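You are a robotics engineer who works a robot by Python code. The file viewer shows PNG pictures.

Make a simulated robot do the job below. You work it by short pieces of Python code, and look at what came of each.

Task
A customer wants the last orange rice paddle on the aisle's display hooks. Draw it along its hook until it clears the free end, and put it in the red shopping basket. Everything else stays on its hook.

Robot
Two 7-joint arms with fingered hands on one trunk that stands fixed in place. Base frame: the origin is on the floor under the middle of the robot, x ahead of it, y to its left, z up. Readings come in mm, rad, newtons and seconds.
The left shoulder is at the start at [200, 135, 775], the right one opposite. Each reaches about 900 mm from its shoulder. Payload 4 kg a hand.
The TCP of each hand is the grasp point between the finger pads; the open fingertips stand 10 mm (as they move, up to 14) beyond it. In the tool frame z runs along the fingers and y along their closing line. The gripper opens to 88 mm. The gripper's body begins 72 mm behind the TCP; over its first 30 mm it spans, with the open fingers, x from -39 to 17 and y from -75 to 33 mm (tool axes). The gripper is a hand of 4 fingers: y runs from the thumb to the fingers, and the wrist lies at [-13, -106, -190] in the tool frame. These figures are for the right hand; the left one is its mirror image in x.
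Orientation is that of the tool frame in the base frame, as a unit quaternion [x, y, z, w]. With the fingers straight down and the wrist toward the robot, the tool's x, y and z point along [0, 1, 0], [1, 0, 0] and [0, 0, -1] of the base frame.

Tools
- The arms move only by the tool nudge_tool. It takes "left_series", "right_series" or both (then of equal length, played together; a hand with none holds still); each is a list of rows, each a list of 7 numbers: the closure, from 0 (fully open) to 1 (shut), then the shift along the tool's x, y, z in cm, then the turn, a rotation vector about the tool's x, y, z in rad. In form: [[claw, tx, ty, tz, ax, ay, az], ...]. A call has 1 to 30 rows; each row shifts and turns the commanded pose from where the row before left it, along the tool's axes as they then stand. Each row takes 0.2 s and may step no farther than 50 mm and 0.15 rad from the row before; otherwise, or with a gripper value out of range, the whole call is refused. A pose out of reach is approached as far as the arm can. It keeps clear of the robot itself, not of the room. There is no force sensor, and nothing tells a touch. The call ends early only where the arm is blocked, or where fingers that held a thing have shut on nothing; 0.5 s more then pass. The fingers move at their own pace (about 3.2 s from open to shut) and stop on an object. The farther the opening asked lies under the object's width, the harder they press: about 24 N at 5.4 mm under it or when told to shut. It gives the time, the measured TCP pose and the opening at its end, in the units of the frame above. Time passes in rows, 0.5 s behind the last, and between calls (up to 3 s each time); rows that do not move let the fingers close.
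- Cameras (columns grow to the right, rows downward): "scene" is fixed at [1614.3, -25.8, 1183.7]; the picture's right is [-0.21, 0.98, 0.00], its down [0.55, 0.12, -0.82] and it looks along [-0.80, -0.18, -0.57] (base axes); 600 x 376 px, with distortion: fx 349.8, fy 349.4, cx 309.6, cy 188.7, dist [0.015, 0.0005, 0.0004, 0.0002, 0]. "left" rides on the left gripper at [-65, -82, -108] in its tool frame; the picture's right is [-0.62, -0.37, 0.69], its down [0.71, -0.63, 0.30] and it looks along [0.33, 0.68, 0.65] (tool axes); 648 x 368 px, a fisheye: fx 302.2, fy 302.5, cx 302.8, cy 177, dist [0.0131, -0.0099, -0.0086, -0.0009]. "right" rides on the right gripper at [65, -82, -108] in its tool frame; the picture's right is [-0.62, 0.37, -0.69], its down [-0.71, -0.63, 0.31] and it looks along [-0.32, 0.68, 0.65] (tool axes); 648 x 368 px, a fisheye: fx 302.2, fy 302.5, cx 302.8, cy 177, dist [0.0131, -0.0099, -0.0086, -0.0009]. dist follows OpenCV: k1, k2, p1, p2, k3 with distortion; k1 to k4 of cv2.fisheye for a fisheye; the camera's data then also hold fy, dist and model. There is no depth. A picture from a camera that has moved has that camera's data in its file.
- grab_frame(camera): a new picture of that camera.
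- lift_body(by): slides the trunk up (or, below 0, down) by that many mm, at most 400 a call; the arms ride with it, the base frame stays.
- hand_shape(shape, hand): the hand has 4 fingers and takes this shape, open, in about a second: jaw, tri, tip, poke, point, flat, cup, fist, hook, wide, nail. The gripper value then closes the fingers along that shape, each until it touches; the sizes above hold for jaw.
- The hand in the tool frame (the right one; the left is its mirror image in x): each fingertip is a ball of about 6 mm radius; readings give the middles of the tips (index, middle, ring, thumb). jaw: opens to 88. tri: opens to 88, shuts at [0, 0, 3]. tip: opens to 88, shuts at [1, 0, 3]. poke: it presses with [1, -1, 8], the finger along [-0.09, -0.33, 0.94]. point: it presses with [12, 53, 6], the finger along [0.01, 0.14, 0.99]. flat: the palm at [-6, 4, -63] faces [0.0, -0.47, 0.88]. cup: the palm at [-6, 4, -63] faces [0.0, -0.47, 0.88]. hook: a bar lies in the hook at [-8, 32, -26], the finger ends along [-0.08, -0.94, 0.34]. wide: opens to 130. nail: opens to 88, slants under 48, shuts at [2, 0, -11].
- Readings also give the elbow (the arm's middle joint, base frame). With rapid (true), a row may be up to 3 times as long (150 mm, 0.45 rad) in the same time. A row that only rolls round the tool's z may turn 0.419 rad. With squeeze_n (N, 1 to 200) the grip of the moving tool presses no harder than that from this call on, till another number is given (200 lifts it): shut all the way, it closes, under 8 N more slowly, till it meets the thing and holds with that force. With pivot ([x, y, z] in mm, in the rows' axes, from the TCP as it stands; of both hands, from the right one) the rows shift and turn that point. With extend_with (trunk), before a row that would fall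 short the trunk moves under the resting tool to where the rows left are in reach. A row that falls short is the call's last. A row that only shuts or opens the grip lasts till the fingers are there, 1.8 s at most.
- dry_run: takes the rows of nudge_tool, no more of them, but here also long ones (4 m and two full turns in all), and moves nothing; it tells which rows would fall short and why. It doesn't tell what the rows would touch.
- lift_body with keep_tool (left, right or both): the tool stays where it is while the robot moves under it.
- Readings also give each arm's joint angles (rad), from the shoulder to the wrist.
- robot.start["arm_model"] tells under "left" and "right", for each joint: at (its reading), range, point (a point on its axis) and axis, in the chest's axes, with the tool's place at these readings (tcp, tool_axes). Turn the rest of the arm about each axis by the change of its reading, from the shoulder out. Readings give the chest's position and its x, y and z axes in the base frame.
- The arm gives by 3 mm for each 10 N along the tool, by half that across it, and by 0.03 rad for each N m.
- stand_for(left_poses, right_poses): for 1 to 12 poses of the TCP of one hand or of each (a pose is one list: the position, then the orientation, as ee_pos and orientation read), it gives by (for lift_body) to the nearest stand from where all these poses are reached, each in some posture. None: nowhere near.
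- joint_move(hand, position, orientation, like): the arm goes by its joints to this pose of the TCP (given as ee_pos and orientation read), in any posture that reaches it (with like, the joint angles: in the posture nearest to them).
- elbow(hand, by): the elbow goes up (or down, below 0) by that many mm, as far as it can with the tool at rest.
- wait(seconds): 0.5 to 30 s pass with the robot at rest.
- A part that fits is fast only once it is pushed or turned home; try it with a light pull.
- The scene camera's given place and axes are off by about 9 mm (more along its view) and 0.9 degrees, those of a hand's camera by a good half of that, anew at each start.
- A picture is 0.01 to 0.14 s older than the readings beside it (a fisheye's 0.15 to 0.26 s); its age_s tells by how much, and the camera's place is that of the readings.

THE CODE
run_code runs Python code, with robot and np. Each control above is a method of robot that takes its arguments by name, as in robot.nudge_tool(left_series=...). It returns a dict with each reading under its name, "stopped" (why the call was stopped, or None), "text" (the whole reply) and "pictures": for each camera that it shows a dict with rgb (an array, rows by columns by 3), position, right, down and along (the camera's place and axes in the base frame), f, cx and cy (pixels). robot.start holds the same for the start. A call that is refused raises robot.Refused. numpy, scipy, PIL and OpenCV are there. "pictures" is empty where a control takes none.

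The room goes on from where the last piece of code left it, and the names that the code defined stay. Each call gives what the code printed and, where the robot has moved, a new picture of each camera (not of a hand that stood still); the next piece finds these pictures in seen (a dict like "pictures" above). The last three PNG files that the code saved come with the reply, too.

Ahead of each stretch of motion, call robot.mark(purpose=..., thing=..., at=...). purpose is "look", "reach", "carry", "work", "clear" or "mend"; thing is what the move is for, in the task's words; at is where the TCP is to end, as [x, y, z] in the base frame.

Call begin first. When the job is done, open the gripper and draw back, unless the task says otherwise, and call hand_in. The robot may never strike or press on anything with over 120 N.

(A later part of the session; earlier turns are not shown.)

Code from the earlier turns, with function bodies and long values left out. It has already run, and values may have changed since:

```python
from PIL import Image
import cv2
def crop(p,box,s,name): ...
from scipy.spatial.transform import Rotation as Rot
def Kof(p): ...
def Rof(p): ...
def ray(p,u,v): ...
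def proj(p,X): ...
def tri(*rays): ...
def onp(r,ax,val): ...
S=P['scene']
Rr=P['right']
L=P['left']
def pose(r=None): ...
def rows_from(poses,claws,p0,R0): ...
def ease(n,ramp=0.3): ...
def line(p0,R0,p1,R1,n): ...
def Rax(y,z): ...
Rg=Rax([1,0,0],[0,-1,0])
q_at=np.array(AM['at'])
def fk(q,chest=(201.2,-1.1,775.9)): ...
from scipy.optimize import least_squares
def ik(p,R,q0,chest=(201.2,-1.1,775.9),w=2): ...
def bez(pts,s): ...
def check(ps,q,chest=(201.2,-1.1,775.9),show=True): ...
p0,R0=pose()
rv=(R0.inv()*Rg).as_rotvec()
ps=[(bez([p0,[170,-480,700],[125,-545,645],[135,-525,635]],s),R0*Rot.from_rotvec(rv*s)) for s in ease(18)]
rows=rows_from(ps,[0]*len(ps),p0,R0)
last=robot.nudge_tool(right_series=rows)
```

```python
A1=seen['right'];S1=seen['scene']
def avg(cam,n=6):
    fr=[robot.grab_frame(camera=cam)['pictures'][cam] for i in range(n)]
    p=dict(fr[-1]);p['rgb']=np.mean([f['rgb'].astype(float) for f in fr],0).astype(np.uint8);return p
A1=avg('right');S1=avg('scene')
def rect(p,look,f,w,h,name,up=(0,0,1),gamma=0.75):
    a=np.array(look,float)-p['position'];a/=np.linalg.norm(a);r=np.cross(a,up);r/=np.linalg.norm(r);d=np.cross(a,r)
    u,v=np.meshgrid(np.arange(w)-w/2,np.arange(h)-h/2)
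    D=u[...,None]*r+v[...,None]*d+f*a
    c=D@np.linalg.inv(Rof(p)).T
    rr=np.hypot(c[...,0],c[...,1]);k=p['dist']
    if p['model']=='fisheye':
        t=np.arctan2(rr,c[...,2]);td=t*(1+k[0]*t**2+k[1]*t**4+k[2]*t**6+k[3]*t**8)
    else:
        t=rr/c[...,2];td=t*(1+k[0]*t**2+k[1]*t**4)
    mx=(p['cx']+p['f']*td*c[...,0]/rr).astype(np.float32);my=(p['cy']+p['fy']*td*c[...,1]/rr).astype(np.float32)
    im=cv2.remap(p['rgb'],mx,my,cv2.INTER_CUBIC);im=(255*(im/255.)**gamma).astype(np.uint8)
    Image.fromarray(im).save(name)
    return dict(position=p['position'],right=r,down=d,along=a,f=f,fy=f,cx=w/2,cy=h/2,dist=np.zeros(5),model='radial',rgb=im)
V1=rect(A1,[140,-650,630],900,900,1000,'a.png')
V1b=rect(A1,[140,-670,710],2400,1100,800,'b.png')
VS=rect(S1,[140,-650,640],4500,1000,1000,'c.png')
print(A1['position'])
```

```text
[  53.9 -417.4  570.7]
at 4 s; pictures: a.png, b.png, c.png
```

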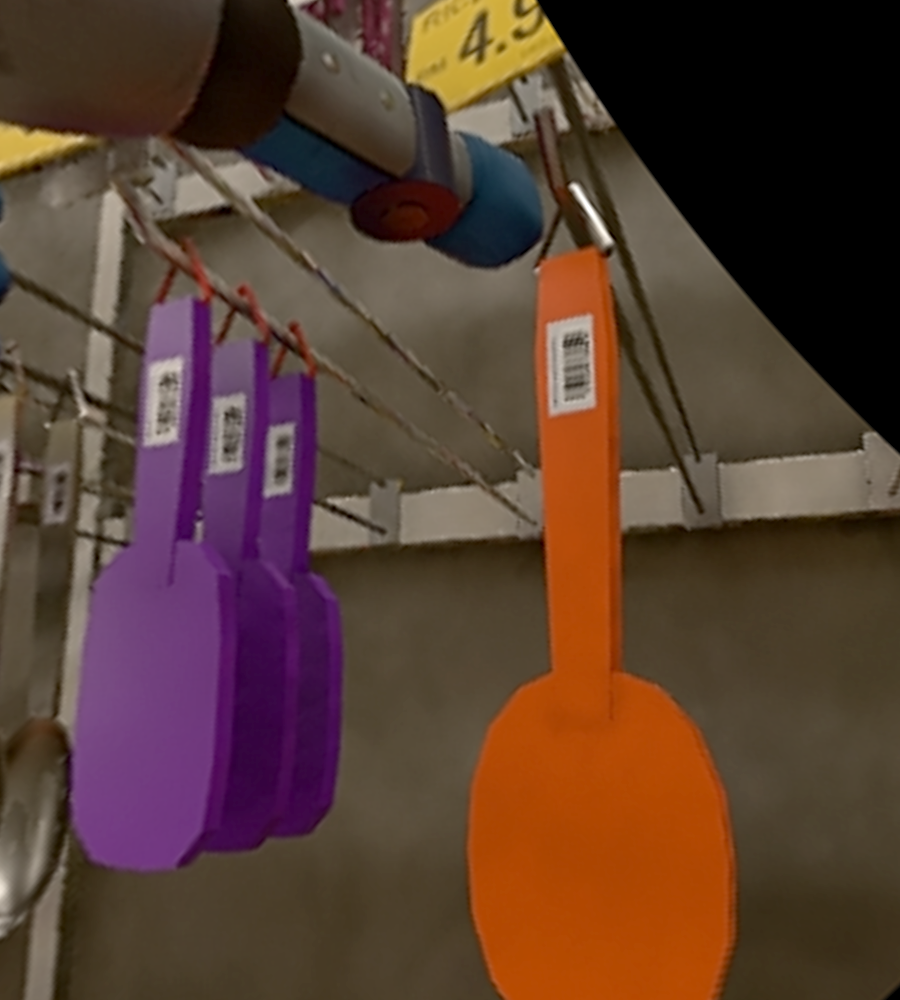

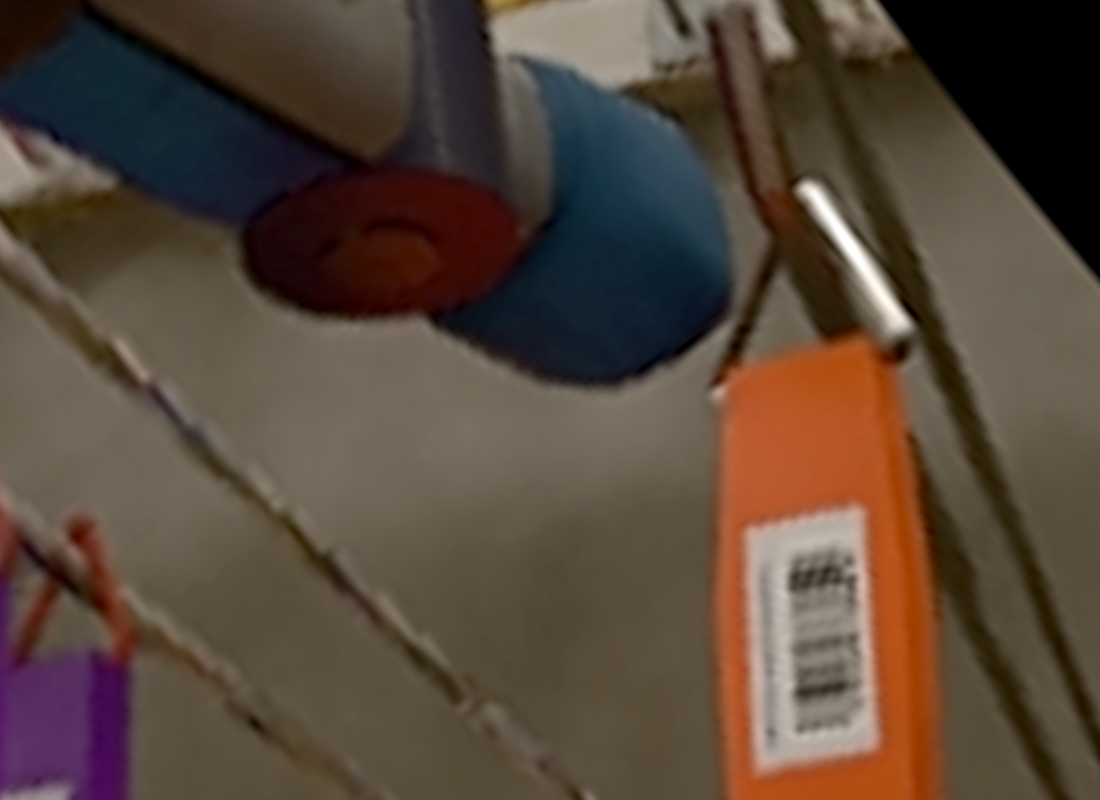

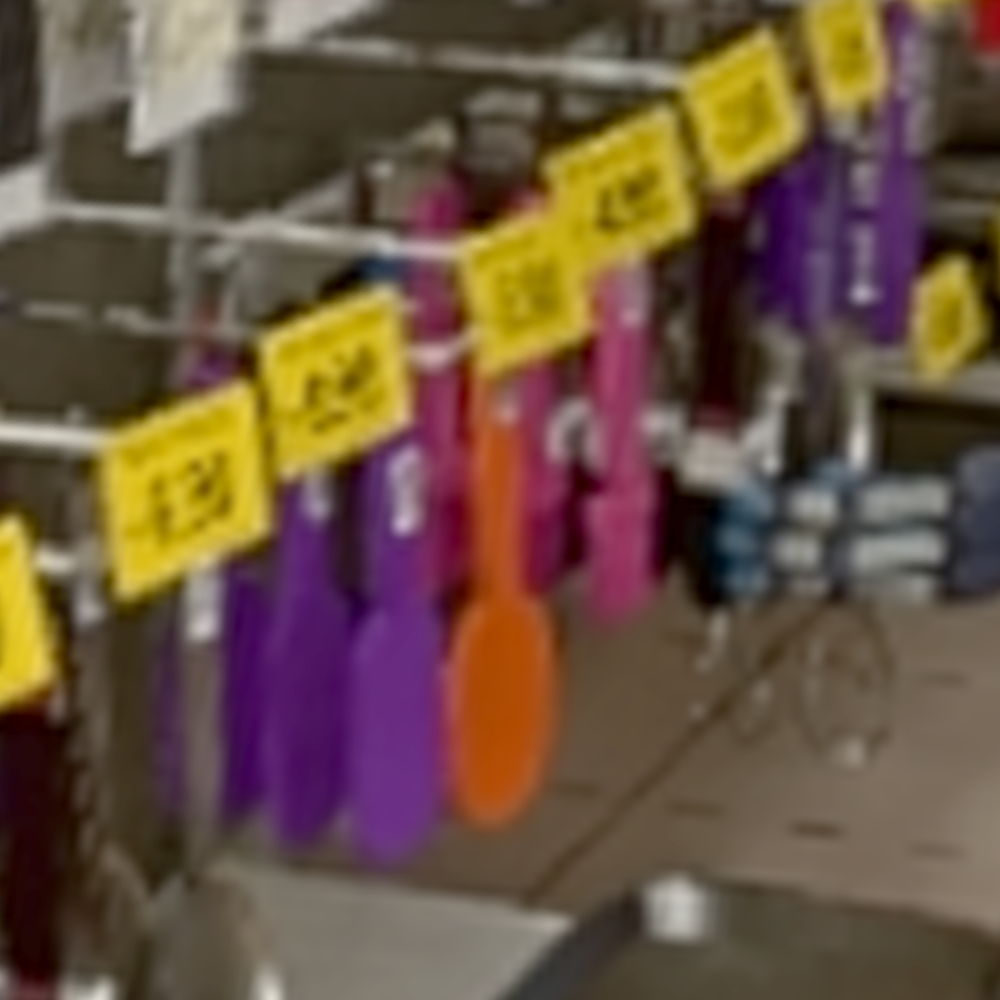

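```python
print('bottom',tri(ray(A1,33,158),ray(VS,492,826)))
print('neck',tri(ray(V1,585,672),ray(VS,503,598)))
print('label bottom',tri(ray(V1,572,412),ray(VS,508,420)))
print('tag bl',tri(ray(V1,415,122),ray(VS,482,378)))
print('tag br',tri(ray(V1,575,48),ray(VS,590,328)))
print('tag tl',tri(ray(V1,412,15),ray(VS,457,250)))
print('purple bottom',tri(ray(V1,135,868),ray(VS,392,862)))
print('purple label',tri(ray(V1,163,400),ray(VS,407,490)))
print('finger',proj(VS,[185,-527,645]),proj(VS,[86,-525,637.5]))
for n,uv in dict(tl=(722,372),tr=(868,338),trb=(895,362),tip=(733,12),bend=(778,215),apex=(800,185),ll=(717,392),lr=(903,340)).items():
    print(n,[onp(ray(V1b,*uv),1,y) for y in (-640,-655,-670)])
for n,uv in dict(root=(703,512),root2=(698,458),nl=(552,672),nr=(610,672),nrb=(623,672),bl=(469,850),br=(730,850),ml=(538,400),mr=(605,400),mrb=(620,400)).items():
    print(n,[onp(ray(V1,*uv),1,y) for y in (-665,-1000,-1050)])
print(proj(V1,A1['position']+[0,-1e6,0]))
```

```text
bottom (array([ 100.7, -669.4,  486.2]), [2.6, 2.6])
neck (array([ 105. , -663.8,  584.5]), [2.5, 2.5])
label bottom (array([ 106. , -661.9,  658.1]), [2.0, 2.0])
tag bl (array([ 152.8, -635.8,  715.3]), [25.6, 25.6])
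tag br (array([  99.6, -616.2,  715.8]), [19.9, 19.9])
tag tl (array([ 156. , -643.5,  760.9]), [23.7, 23.7])
purple bottom (array([ 238.1, -650.7,  529. ]), [2.1, 2.1])
purple label (array([ 237.2, -645.2,  672.6]), [2.1, 2.1])
finger [768.455 567.341] [862.017 505.446]
tl [array([ 110.1, -640. ,  693.6]), array([ 113.9, -655. ,  701.8]), array([ 117.7, -670. ,  710.1])]
tr [array([  94. , -640. ,  694.9]), array([  96.7, -655. ,  703.2]), array([  99.4, -670. ,  711.6])]
trb [array([  91.3, -640. ,  691.5]), array([  93.8, -655. ,  699.6]), array([  96.3, -670. ,  707.8])]
tip [array([ 107.2, -640. ,  740.8]), array([ 110.7, -655. ,  752.3]), array([ 114.3, -670. ,  763.8])]
bend [array([ 103. , -640. ,  712.1]), array([ 106.4, -655. ,  721.6]), array([ 109.7, -670. ,  731.2])]
apex [array([ 100.4, -640. ,  715.5]), array([ 103.5, -655. ,  725.3]), array([ 106.6, -670. ,  735. ])]
ll [array([ 110.7, -640. ,  691.2]), array([ 114.6, -655. ,  699.3]), array([ 118.4, -670. ,  707.5])]
lr [array([  90.3, -640. ,  694. ]), array([  92.7, -655. ,  702.3]), array([  95.2, -670. ,  710.6])]
root [array([  72.3, -665. ,  624.4]), array([   97.1, -1000. ,   697. ]), array([  100.8, -1050. ,   707.9])]
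root2 [array([  72.6, -665. ,  639.7]), array([   98., -1000.,   733.]), array([  101.7, -1050. ,   746.9])]
nl [array([ 115.4, -665. ,  582.3]), array([  198.7, -1000. ,   598.1]), array([  211.1, -1050. ,   600.4])]
nr [array([  99.3, -665. ,  582.1]), array([  160.8, -1000. ,   597.5]), array([  170. , -1050. ,   599.8])]
nrb [array([  95.8, -665. ,  582. ]), array([  152.5, -1000. ,   597.3]), array([  161. , -1050. ,   599.6])]
bl [array([ 140. , -665. ,  534.8]), array([  256.5, -1000. ,   486.2]), array([  273.9, -1050. ,   478.9])]
br [array([  71.2, -665. ,  538.1]), array([   94.6, -1000. ,   493.9]), array([   98.1, -1050. ,   487.3])]
ml [array([ 117.5, -665. ,  662.2]), array([  203.7, -1000. ,   786. ]), array([  216.5, -1050. ,   804.4])]
mr [array([  97.6, -665. ,  659.7]), array([  156.7, -1000. ,   780.1]), array([  165.5, -1050. ,   798.1])]
mrb [array([  93.2, -665. ,  659.2]), array([  146.5, -1000. ,   778.8]), array([  154.4, -1050. ,   796.7])]
[792.537 715.181]
at 4 s; pictures: none, as the robot has not moved
```

```python
print('tag bl',tri(ray(V1,402,128),ray(VS,575,278)))
print('tag br',tri(ray(V1,575,48),ray(VS,695,222)))
print('tag tl',tri(ray(V1,412,15),ray(VS,548,160)))
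print([onp(ray(VS,*uv),1,-612) for uv in [(548,160),(672,105),(695,222),(575,278)]])
print('purple tag',[onp(ray(VS,*uv),1,-594) for uv in [(457,250),(482,378),(590,328)]])
print('purple hook',[onp(ray(VS,*uv),0,238) for uv in [(10,305),(180,328),(432,355),(470,342),(50,210),(455,250)]])
print('purple hook V1',[onp(ray(V1,*uv),0,238) for uv in [(537,523),(330,370),(145,228),(118,182),(530,470),(175,145),(188,242),(172,300)]])
for x in (102,104,106):
  print('orange',x,[onp(ray(V1b,*uv),0,x) for uv in [(733,12),(778,215),(800,185),(840,335)]])
V1c=rect(A1,[238,-630,725],3000,1100,800,'a.png')
crop(A1,(190,290,330,368),8,'b.png')
```

```text
tag bl (array([ 142.8, -619.2,  730.5]), [0.4, 0.4])
tag br (array([  87. , -598.8,  734. ]), [8.0, 8.0])
tag tl (array([ 144.5, -628.8,  775.1]), [0.5, 0.5])
[array([ 186.3, -612. ,  786.3]), array([  63.2, -612. ,  778.5]), array([  36.4, -612. ,  726.1]), array([ 160.1, -612. ,  736.2])]
purple tag [array([ 308.4, -594. ,  786.7]), array([ 287.8, -594. ,  736.9]), array([ 190.3, -594. ,  727.6])]
purple hook [array([ 238. , -801.7,  725.3]), array([ 238. , -732.7,  724.6]), array([ 238. , -634.3,  726.2]), array([ 238. , -619.8,  732.7]), array([ 238. , -783.9,  762.9]), array([ 238. , -625.4,  765.2])]
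purple hook V1 [array([  238. , -1120.6,   724.2]), array([ 238., -758.,  723.]), array([ 238. , -629.9,  724.3]), array([ 238. , -616.1,  732.6]), array([  238. , -1102.1,   764.6]), array([ 238. , -641.2,  762.2]), array([ 238. , -652. ,  730.9]), array([ 238. , -645.9,  706.2])]
orange 102 [array([ 102. , -618.4,  724.4]), array([ 102. , -635.2,  709.1]), array([ 102. , -647.7,  720.5]), array([ 102. , -666. ,  710.4])]
orange 104 [array([ 104. , -626.8,  730.8]), array([ 104. , -644.3,  714.8]), array([ 104. , -657.3,  726.8]), array([ 104. , -676.3,  716.2])]
orange 106 [array([ 106. , -635.2,  737.1]), array([ 106. , -653.4,  720.6]), array([ 106. , -666.9,  733. ]), array([ 106. , -686.7,  722. ])]
at 4 s; pictures: a.png, b.png
```

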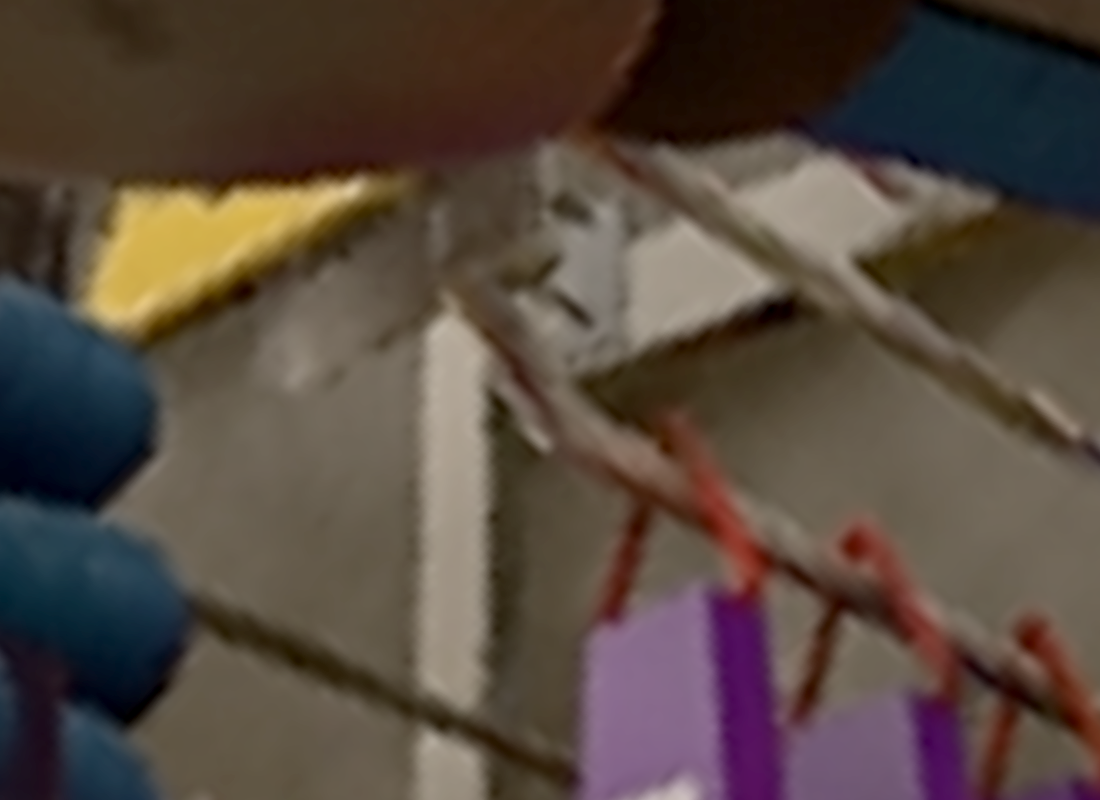

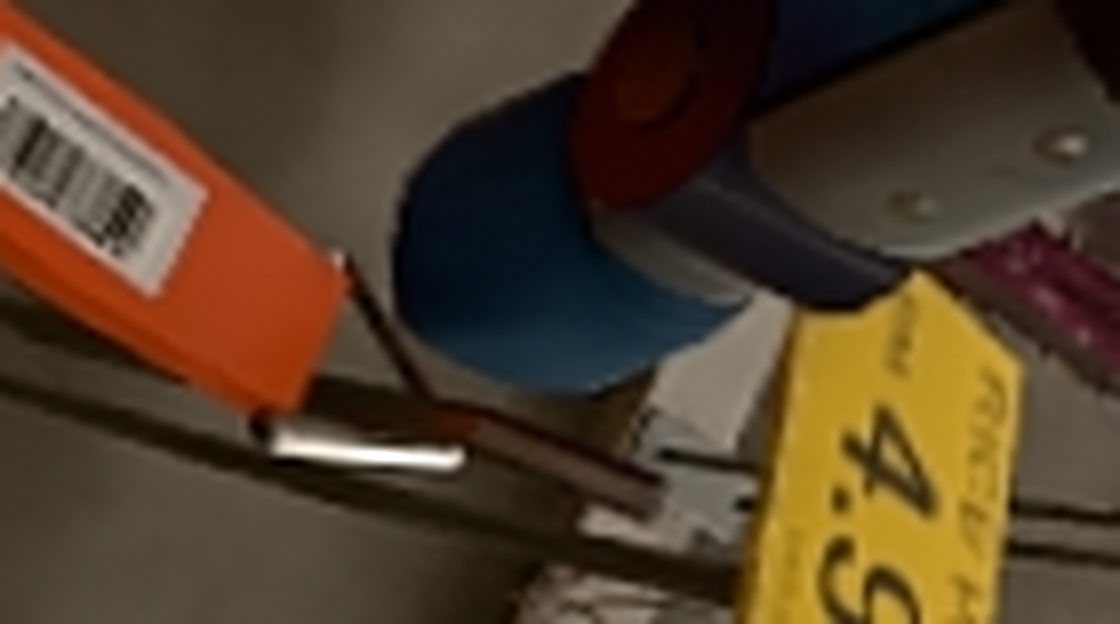

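```python
cmd=(np.array([135,-525,635.]),Rg)
def go(ps,claws,**kw):
    global last,cmd
    rows=rows_from(ps,claws,*cmd)
    last=robot.nudge_tool(right_series=rows,**kw)
    cmd=(np.array(ps[-1][0],float),ps[-1][1])
    print('stopped',last['stopped'])
    for k in ('clock','right_ee_pos','right_orientation','right_grip_width','right_fingertips','right_joint angles','right_elbow','chest position'): print(k,last[k])
    print('cmd',cmd[0],cmd[1].as_quat())
robot.mark(purpose="reach",thing="orange rice paddle",at=[109,-615,626])
go(line(*cmd,[109,-615,626],Rg,7),np.linspace(0.06,0.42,7))
A2=avg('right');S2=avg('scene')
V2=rect(A2,[105,-660,620],700,900,1100,'a.png')
V2b=rect(A2,[105,-645,722],2000,1100,900,'b.png')
VS2=rect(S2,[140,-650,640],4500,1000,1000,'c.png')
```

```text
stopped None
clock 6.4
right_ee_pos [108.9, -615.7, 628.6]
right_orientation [0.502, 0.5, -0.498, 0.5]
right_grip_width 44.7
right_fingertips [[5.4, 27.8, 3.5], [-8.8, 32.2, 4.2], [-22.5, 32.2, 0.2], [0.0, -25.4, 2.3]]
right_joint angles [1.944, 0.949, -0.251, 2.206, -1.159, -1.758, -1.485]
right_elbow [75.1, -425.7, 953.7]
chest position [201.0, -1.3, 775.7]
cmd [ 109. -615.  626.] [ 0.5  0.5 -0.5  0.5]
at 6 s; pictures: scene, right, a.png, b.png, c.png
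```

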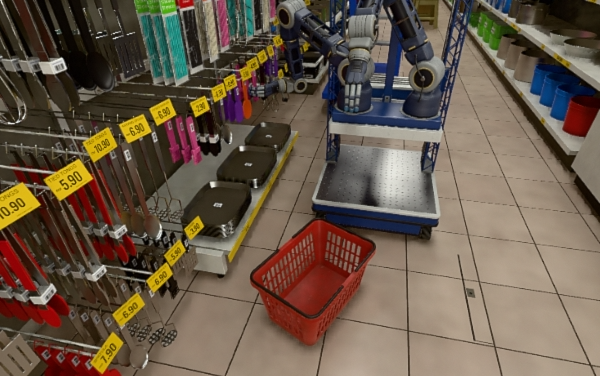

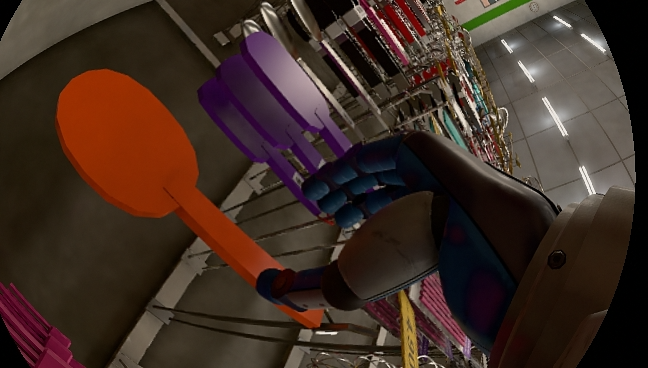

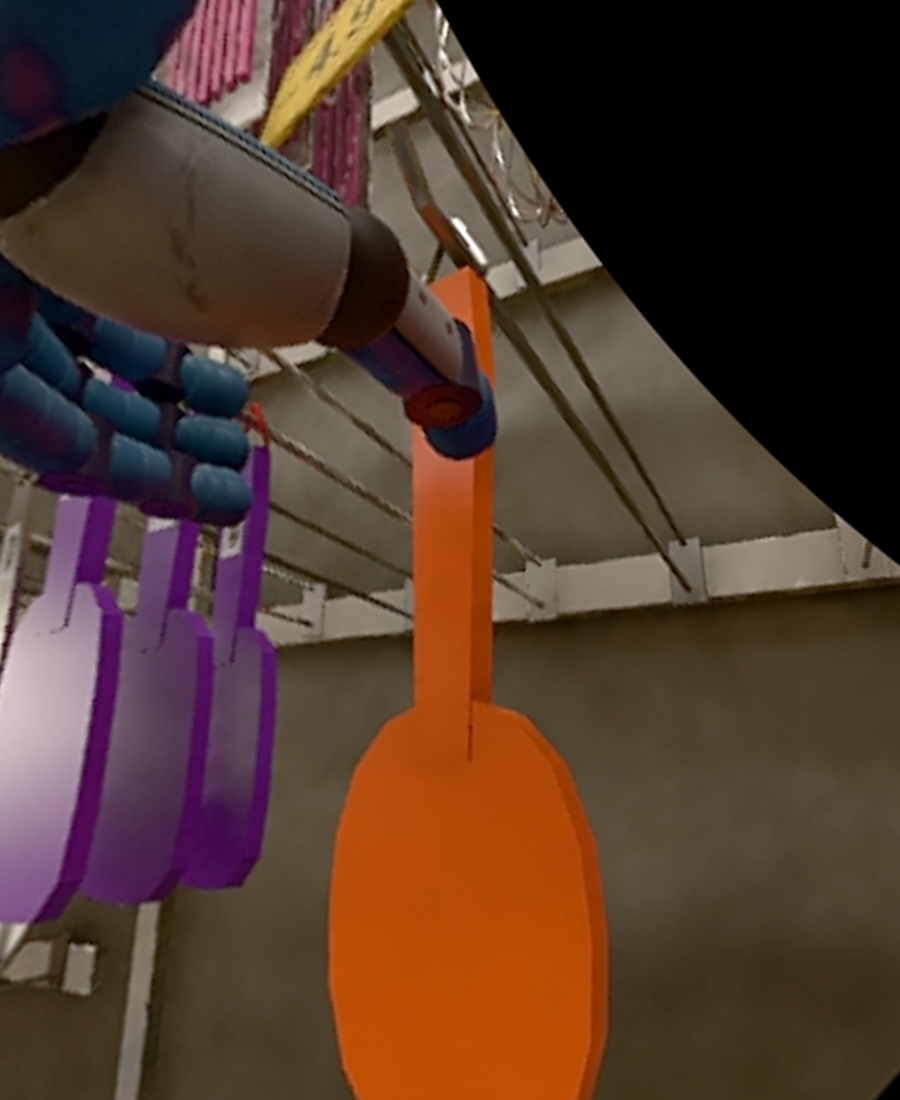

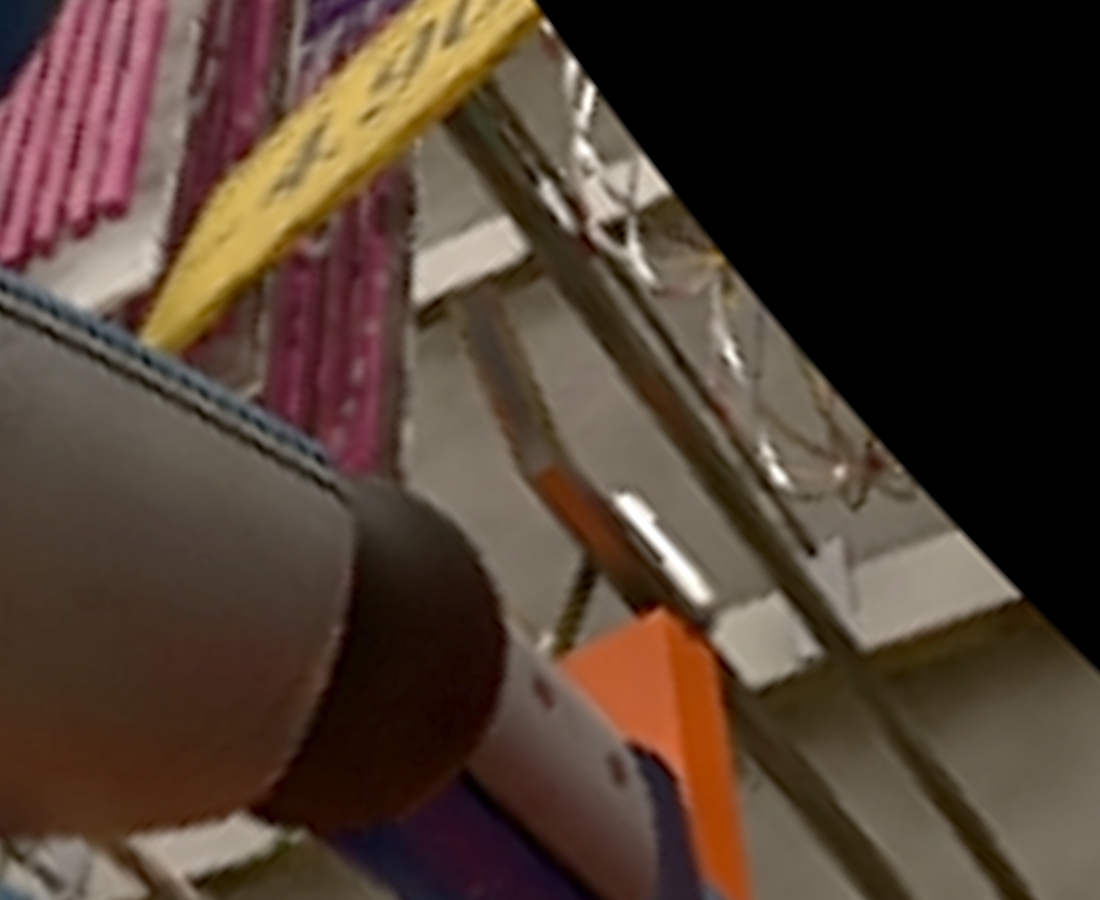

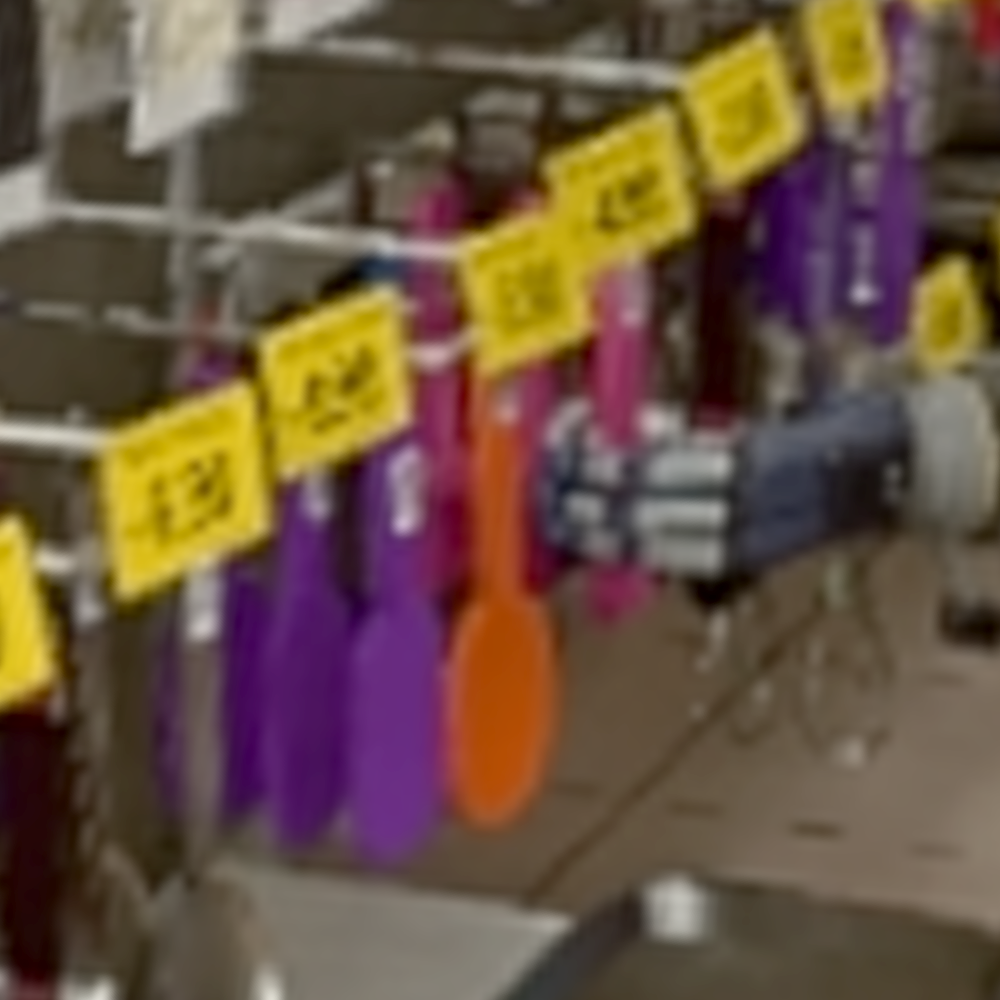

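```python
print(A2['position'])
pairs=dict(top_front_r=((V1b,868,338),(V2b,662,608)),top_back_r=((V1b,897,365),(V2b,716,655)),tip=((V1b,733,12),(V2b,480,298)),bend=((V1b,768,200),(V2b,548,470)),apex=((V1b,803,188),(V2b,622,497)),loop_r=((V1b,903,340),(V2b,705,605)),loop_l=((V1b,717,392),(V2b,552,655)),
 neck_fr=((V1,610,672),(V2,471,700)),neck_fl=((V1,552,672),(V2,414,708)),neck_br=((V1,623,672),(V2,492,702)),slit=((V1,611,719),(V2,470,760)),root=((V1,703,512),(V2,689,590)),root2=((V1,698,458),(V2,684,543)),tagbl=((V1,402,128),(V2b,140,345)),tagtl=((V1,412,15),(V2b,222,185)),purple_slit=((V1,172,584),(V2,66,627)))
for n,(a,b) in pairs.items(): print(n,tri(ray(*a),ray(*b)))
print('bottom',tri(ray(A1,33,158),ray(A2,70,82)))
p,R=pose()
im=V2['rgb'].copy()
for t in last['right_fingertips']:
    X=p+R.apply(t);uv=proj(V2,X);r=6*700/np.linalg.norm(X-V2['position']);print(X,uv,proj(VS2,X))
    cv2.circle(im,tuple(int(x) for x in uv),int(r),(0,255,0),1)
Image.fromarray(im[250:650,100:600]).resize((1250,1000),Image.LANCZOS).save('a.png')
```

```text
[  28.  -507.6  562.1]
top_front_r (array([  96.9, -655.5,  703.4]), [0.2, 0.2])
top_back_r (array([  96.2, -668. ,  705.9]), [0.5, 0.5])
tip (array([ 104.8, -629.3,  732.4]), [0.3, 0.3])
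bend (array([ 104.5, -643.2,  716.6]), [0.4, 0.4])
apex (array([ 104.9, -662.6,  729.6]), [0.1, 0.1])
loop_r (array([  93.3, -658.2,  704.1]), [0.0, 0.0])
loop_l (array([ 113.3, -657.2,  702.1]), [2.4, 2.4])
neck_fr (array([  97.9, -656.9,  581.5]), [0.2, 0.2])
neck_fl (array([ 114.1, -658.9,  581.2]), [0.8, 0.8])
neck_br (array([  95.8, -664.2,  581.7]), [0.3, 0.3])
slit (array([  98.2, -656.9,  568.8]), [0.9, 0.9])
root (array([  105.5, -1111.1,   721. ]), [0.2, 0.2])
root2 (array([  107.8, -1129.8,   769.2]), [0.0, 0.0])
tagbl (array([ 139.4, -613. ,  725.9]), [1.1, 1.1])
tagtl (array([ 142.6, -624.7,  771.8]), [0.0, 0.0])
purple_slit (array([ 226.6, -641.7,  608.8]), [0.5, 0.5])
bottom (array([ 100.3, -662.9,  485.9]), [0.1, 0.1])
[ 136.721 -619.179  623.297] [246.101 505.358] [579.088 549.886]
[ 141.065 -619.935  637.512] [239.919 454.504] [573.064 517.256]
[ 141.01  -615.99   651.228] [234.036 396.406] [583.143 483.685]
[  83.5   -618.     628.489] [451.261 432.651] [633.799 495.273]
at 6 s; pictures: a.png
```

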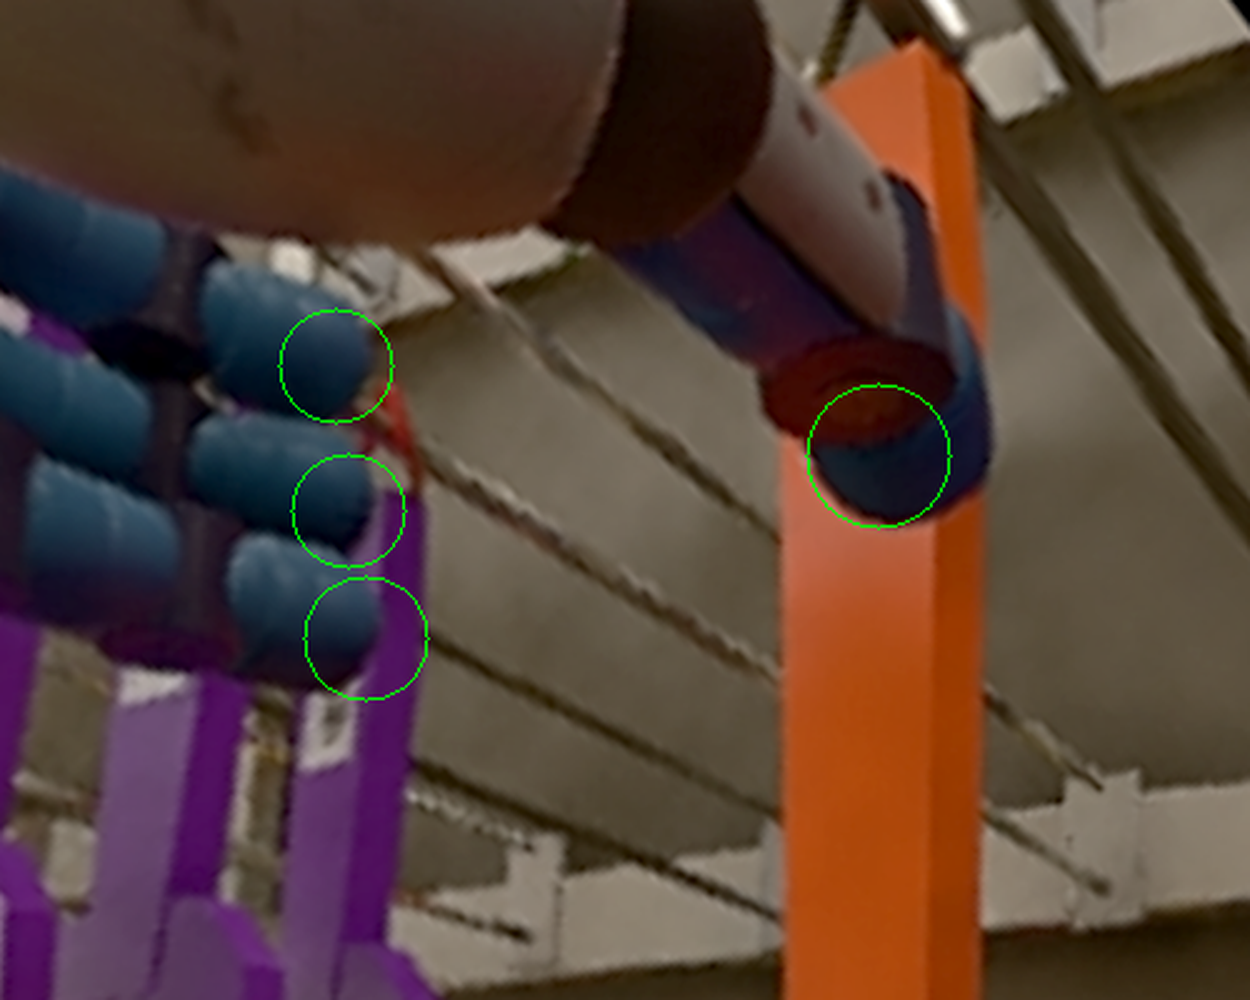

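```python
VS0=rect(S,[140,-650,640],4500,1000,1000,'t.png')
def mark(V,pts,r):
    im=V['rgb'].copy()
    for X in pts:
        uv=proj(V,X);cv2.circle(im,tuple(int(round(x)) for x in uv),int(r*V['f']/np.linalg.norm(X-V['position'])),(0,255,0),1)
    return im
t1=[np.array([135.6,-524.7,637.1])+Rg.apply(t) for t in robot.start['right_fingertips']]
t2=[p+R.apply(t) for t in last['right_fingertips']]
d=np.clip(np.abs(VS2['rgb'].astype(int)-VS['rgb'].astype(int))*3,0,255).astype(np.uint8)
d0=np.clip(np.abs(VS0['rgb'].astype(int)-VS['rgb'].astype(int))*3,0,255).astype(np.uint8)
out=np.vstack([mark(VS,t1,6)[400:640,440:940],mark(VS2,t2,6)[400:640,440:940],mark(dict(VS2,rgb=d),t2,6)[400:640,440:940]])
Image.fromarray(out).resize((1000,1440),Image.LANCZOS).save('a.png')
W=rect(A1,[135,-527,640],1500,1200,700,'t.png');Image.fromarray(mark(W,t1,6)).save('b.png')
pl=np.array(robot.start['left_ee_pos']);Rl=Rot.from_quat(robot.start['left_orientation'])
W=rect(L,pl,1500,1200,700,'t.png',up=(0,1,0));Image.fromarray(mark(W,[pl+Rl.apply(t) for t in robot.start['left_fingertips']],6)[:,::-1]).save('c.png')
import os;os.remove('t.png')
```

```text
at 6 s; pictures: a.png, b.png, c.png
```

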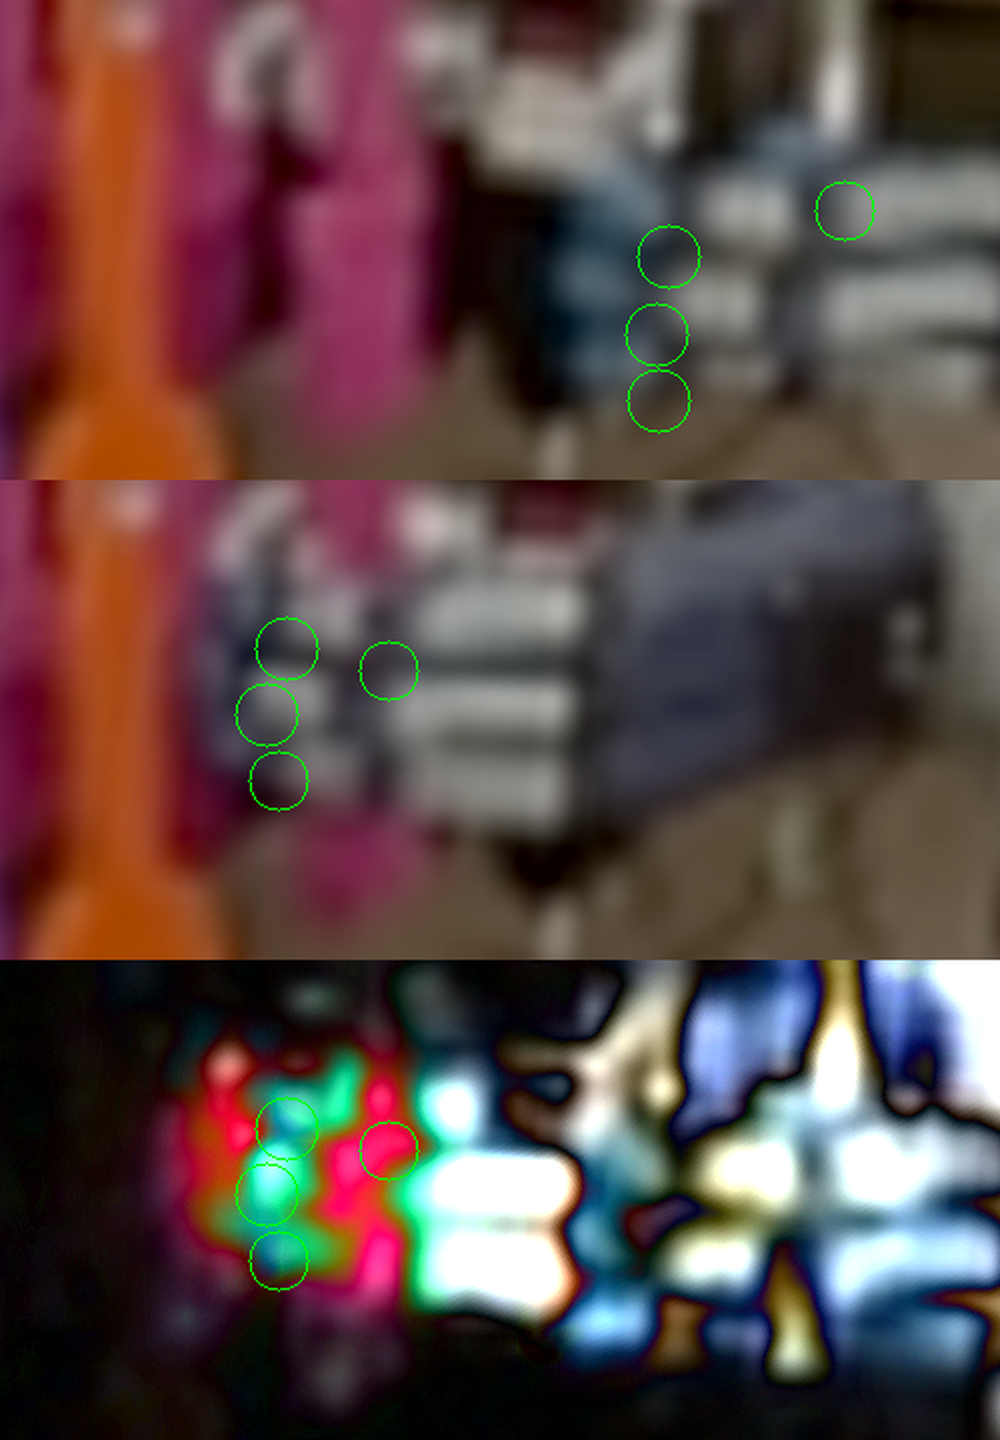

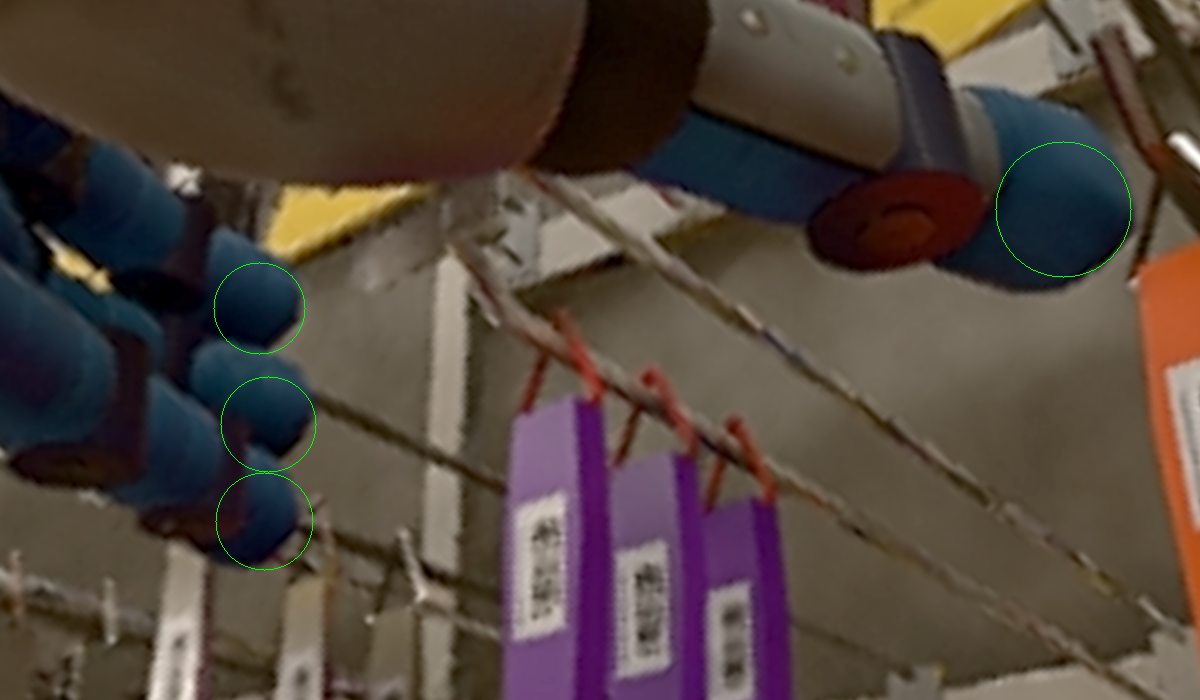

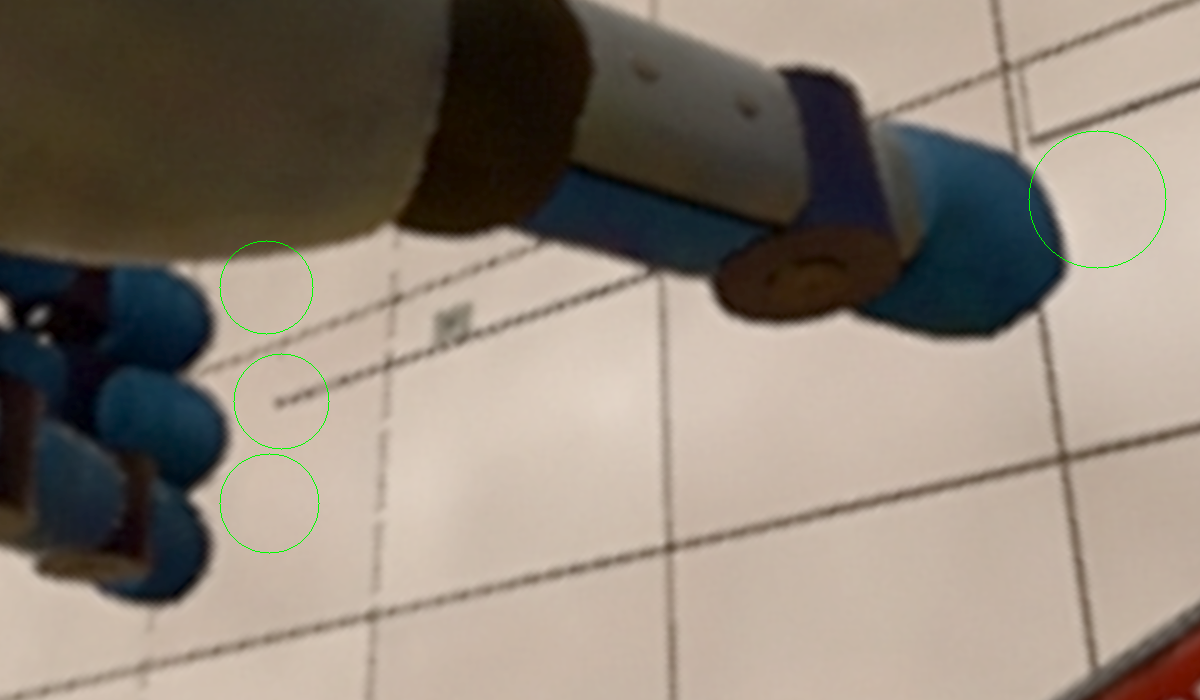

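```python
g=robot.grab_frame(camera='right');print(g['text'])
print(Rot.from_matrix(Rof(A2)@Rof(A1).T).as_rotvec())
def match(Pa,Pb,dirs,f=450):
    M=[]
    sift=cv2.SIFT_create(contrastThreshold=0.015)
    for d in dirs:
        Wa=rect(Pa,Pa['position']+np.array(d),f,700,700,'/tmp/t.png');Wb=rect(Pb,Pb['position']+np.array(d),f,700,700,'/tmp/t.png')
        ka,da=sift.detectAndCompute(cv2.cvtColor(Wa['rgb'],cv2.COLOR_RGB2GRAY),None);kb,db=sift.detectAndCompute(cv2.cvtColor(Wb['rgb'],cv2.COLOR_RGB2GRAY),None)
        for m,n in cv2.BFMatcher().knnMatch(da,db,k=2):
            if m.distance<.72*n.distance:
                M.append((ray(Wa,*ka[m.queryIdx].pt)[1],ray(Wb,*kb[m.trainIdx].pt)[1]))
    return np.array(M)
M=match(A1,A2,[(.2,-1,0.1),(1,-1,0.2),(1,-.2,.3),(.7,-.6,.9),(.7,-.7,-.3)])
hand=np.array([(235,310),(300,180),(330,150),(410,122),(480,150),(560,198),(648,170),(648,368),(470,368),(440,295),(340,325),(240,345)],np.int32)
keep=[cv2.pointPolygonTest(hand,tuple(map(float,proj(A1,A1['position']+a))),False)<0 and np.hypot(*(proj(A1,A1['position']+a)-[303,177]))<322 and 4<proj(A1,A1['position']+a)[1]<364 for a,b in M]
M=M[keep];print(len(M))
B0=A2['position']-A1['position']
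def res(x):
    b=Rot.from_rotvec(x[:3]).apply(M[:,1]);B=B0+x[3:]
    n=np.cross(B,M[:,0]);n/=np.linalg.norm(n,axis=1)[:,None]
    return np.r_[(n*b).sum(1)/0.001,x[:3]/0.01,x[3:]/3]
s=least_squares(res,np.zeros(6),loss='cauchy',x_scale=[.001]*3+[1]*3);print(s.x*[1000,1000,1000,1,1,1],np.median(np.abs(s.fun)),np.median(np.abs(res(np.zeros(6)))),np.sqrt(np.diag(np.linalg.inv(s.jac.T@s.jac)))*[1000,1000,1000,1,1,1])
for n,(a,b) in pairs.items():
    o,d=ray(*b);print(n,tri(ray(*a),(o+s.x[3:],Rot.from_rotvec(s.x[:3]).apply(d))))
```

```text
taken
[ 0.    -0.001 -0.   ]
277
[-0.503  0.417  0.603 -0.011 -0.071  0.965] 4.081303322485629 4.340890125683782 [0.511 0.232 1.071 0.887 2.88  0.29 ]
top_front_r (array([  96.4, -653.7,  702.6]), [0.0, 0.0])
top_back_r (array([  95.7, -666. ,  705. ]), [0.3, 0.3])
tip (array([ 104.4, -628. ,  731.6]), [0.1, 0.1])
bend (array([ 104. , -641.7,  715.8]), [0.6, 0.6])
apex (array([ 104.3, -660.9,  728.6]), [0.1, 0.1])
loop_r (array([  92.8, -656.4,  703.2]), [0.2, 0.2])
loop_l (array([ 112.7, -655.5,  701.3]), [2.6, 2.6])
neck_fr (array([  97.5, -655.7,  581.9]), [0.2, 0.2])
neck_fl (array([ 113.8, -658. ,  581.7]), [0.4, 0.4])
neck_br (array([  95.4, -662.8,  582.1]), [0.2, 0.2])
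slit (array([  98. , -656.1,  569.3]), [0.4, 0.4])
root (array([  104.1, -1095.7,   717.9]), [0.1, 0.1])
root2 (array([  106.4, -1114. ,   765. ]), [0.3, 0.3])
tagbl (array([ 138.8, -612.1,  725.4]), [1.3, 1.3])
tagtl (array([ 142. , -623.7,  771. ]), [0.2, 0.2])
purple_slit (array([ 226. , -641.1,  609.1]), [0.0, 0.0])
at 6 s; pictures: t.png
```

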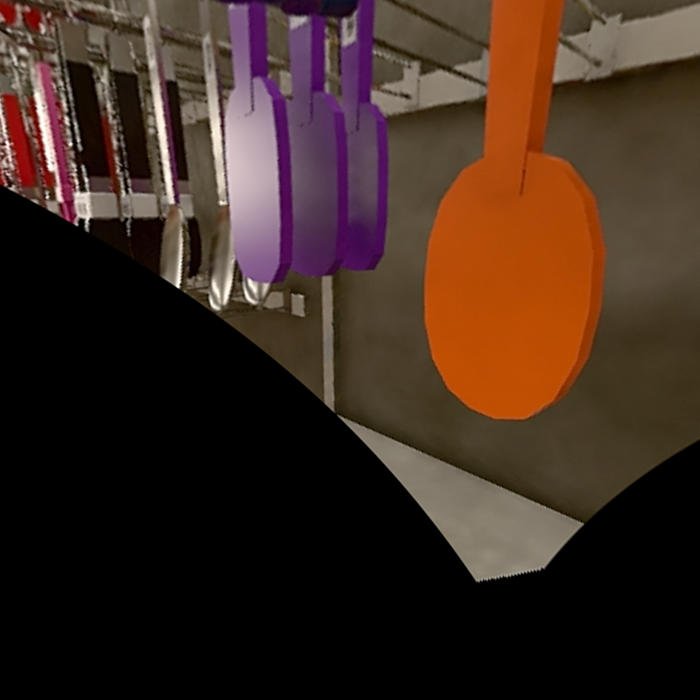

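```python
a=np.radians(6);Rg2=Rax([np.cos(a),-np.sin(a),0],[-np.sin(a),-np.cos(a),0])
robot.mark(purpose="reach",thing="orange rice paddle",at=[105,-656,626])
go(line(*cmd,[105,-655.5,626],Rg2,5),np.linspace(0.45,0.56,5))
A3=avg('right');S3=avg('scene');r3=last
V3=rect(A3,[105,-660,630],800,900,1100,'a.png')
V3b=rect(A3,[105,-640,725],1700,1100,900,'b.png')
VS3=rect(S3,[140,-650,640],4500,1000,1000,'c.png')
```

```text
stopped None
clock 7.8
right_ee_pos [105.0, -655.9, 629.4]
right_orientation [-0.525, -0.472, 0.526, -0.475]
right_grip_width 39.2
right_fingertips [[5.9, 24.3, 2.6], [-8.7, 26.2, 3.1], [-23.3, 26.1, 0.1], [-0.2, -25.7, 1.2]]
right_joint angles [1.911, 0.951, -0.199, 2.147, -0.986, -1.681, -1.438]
right_elbow [88.7, -430.5, 952.8]
chest position [201.0, -1.3, 775.7]
cmd [ 105.  -655.5  626. ] [ 0.525  0.473 -0.525  0.473]
at 8 s; pictures: scene, right, a.png, b.png, c.png
```

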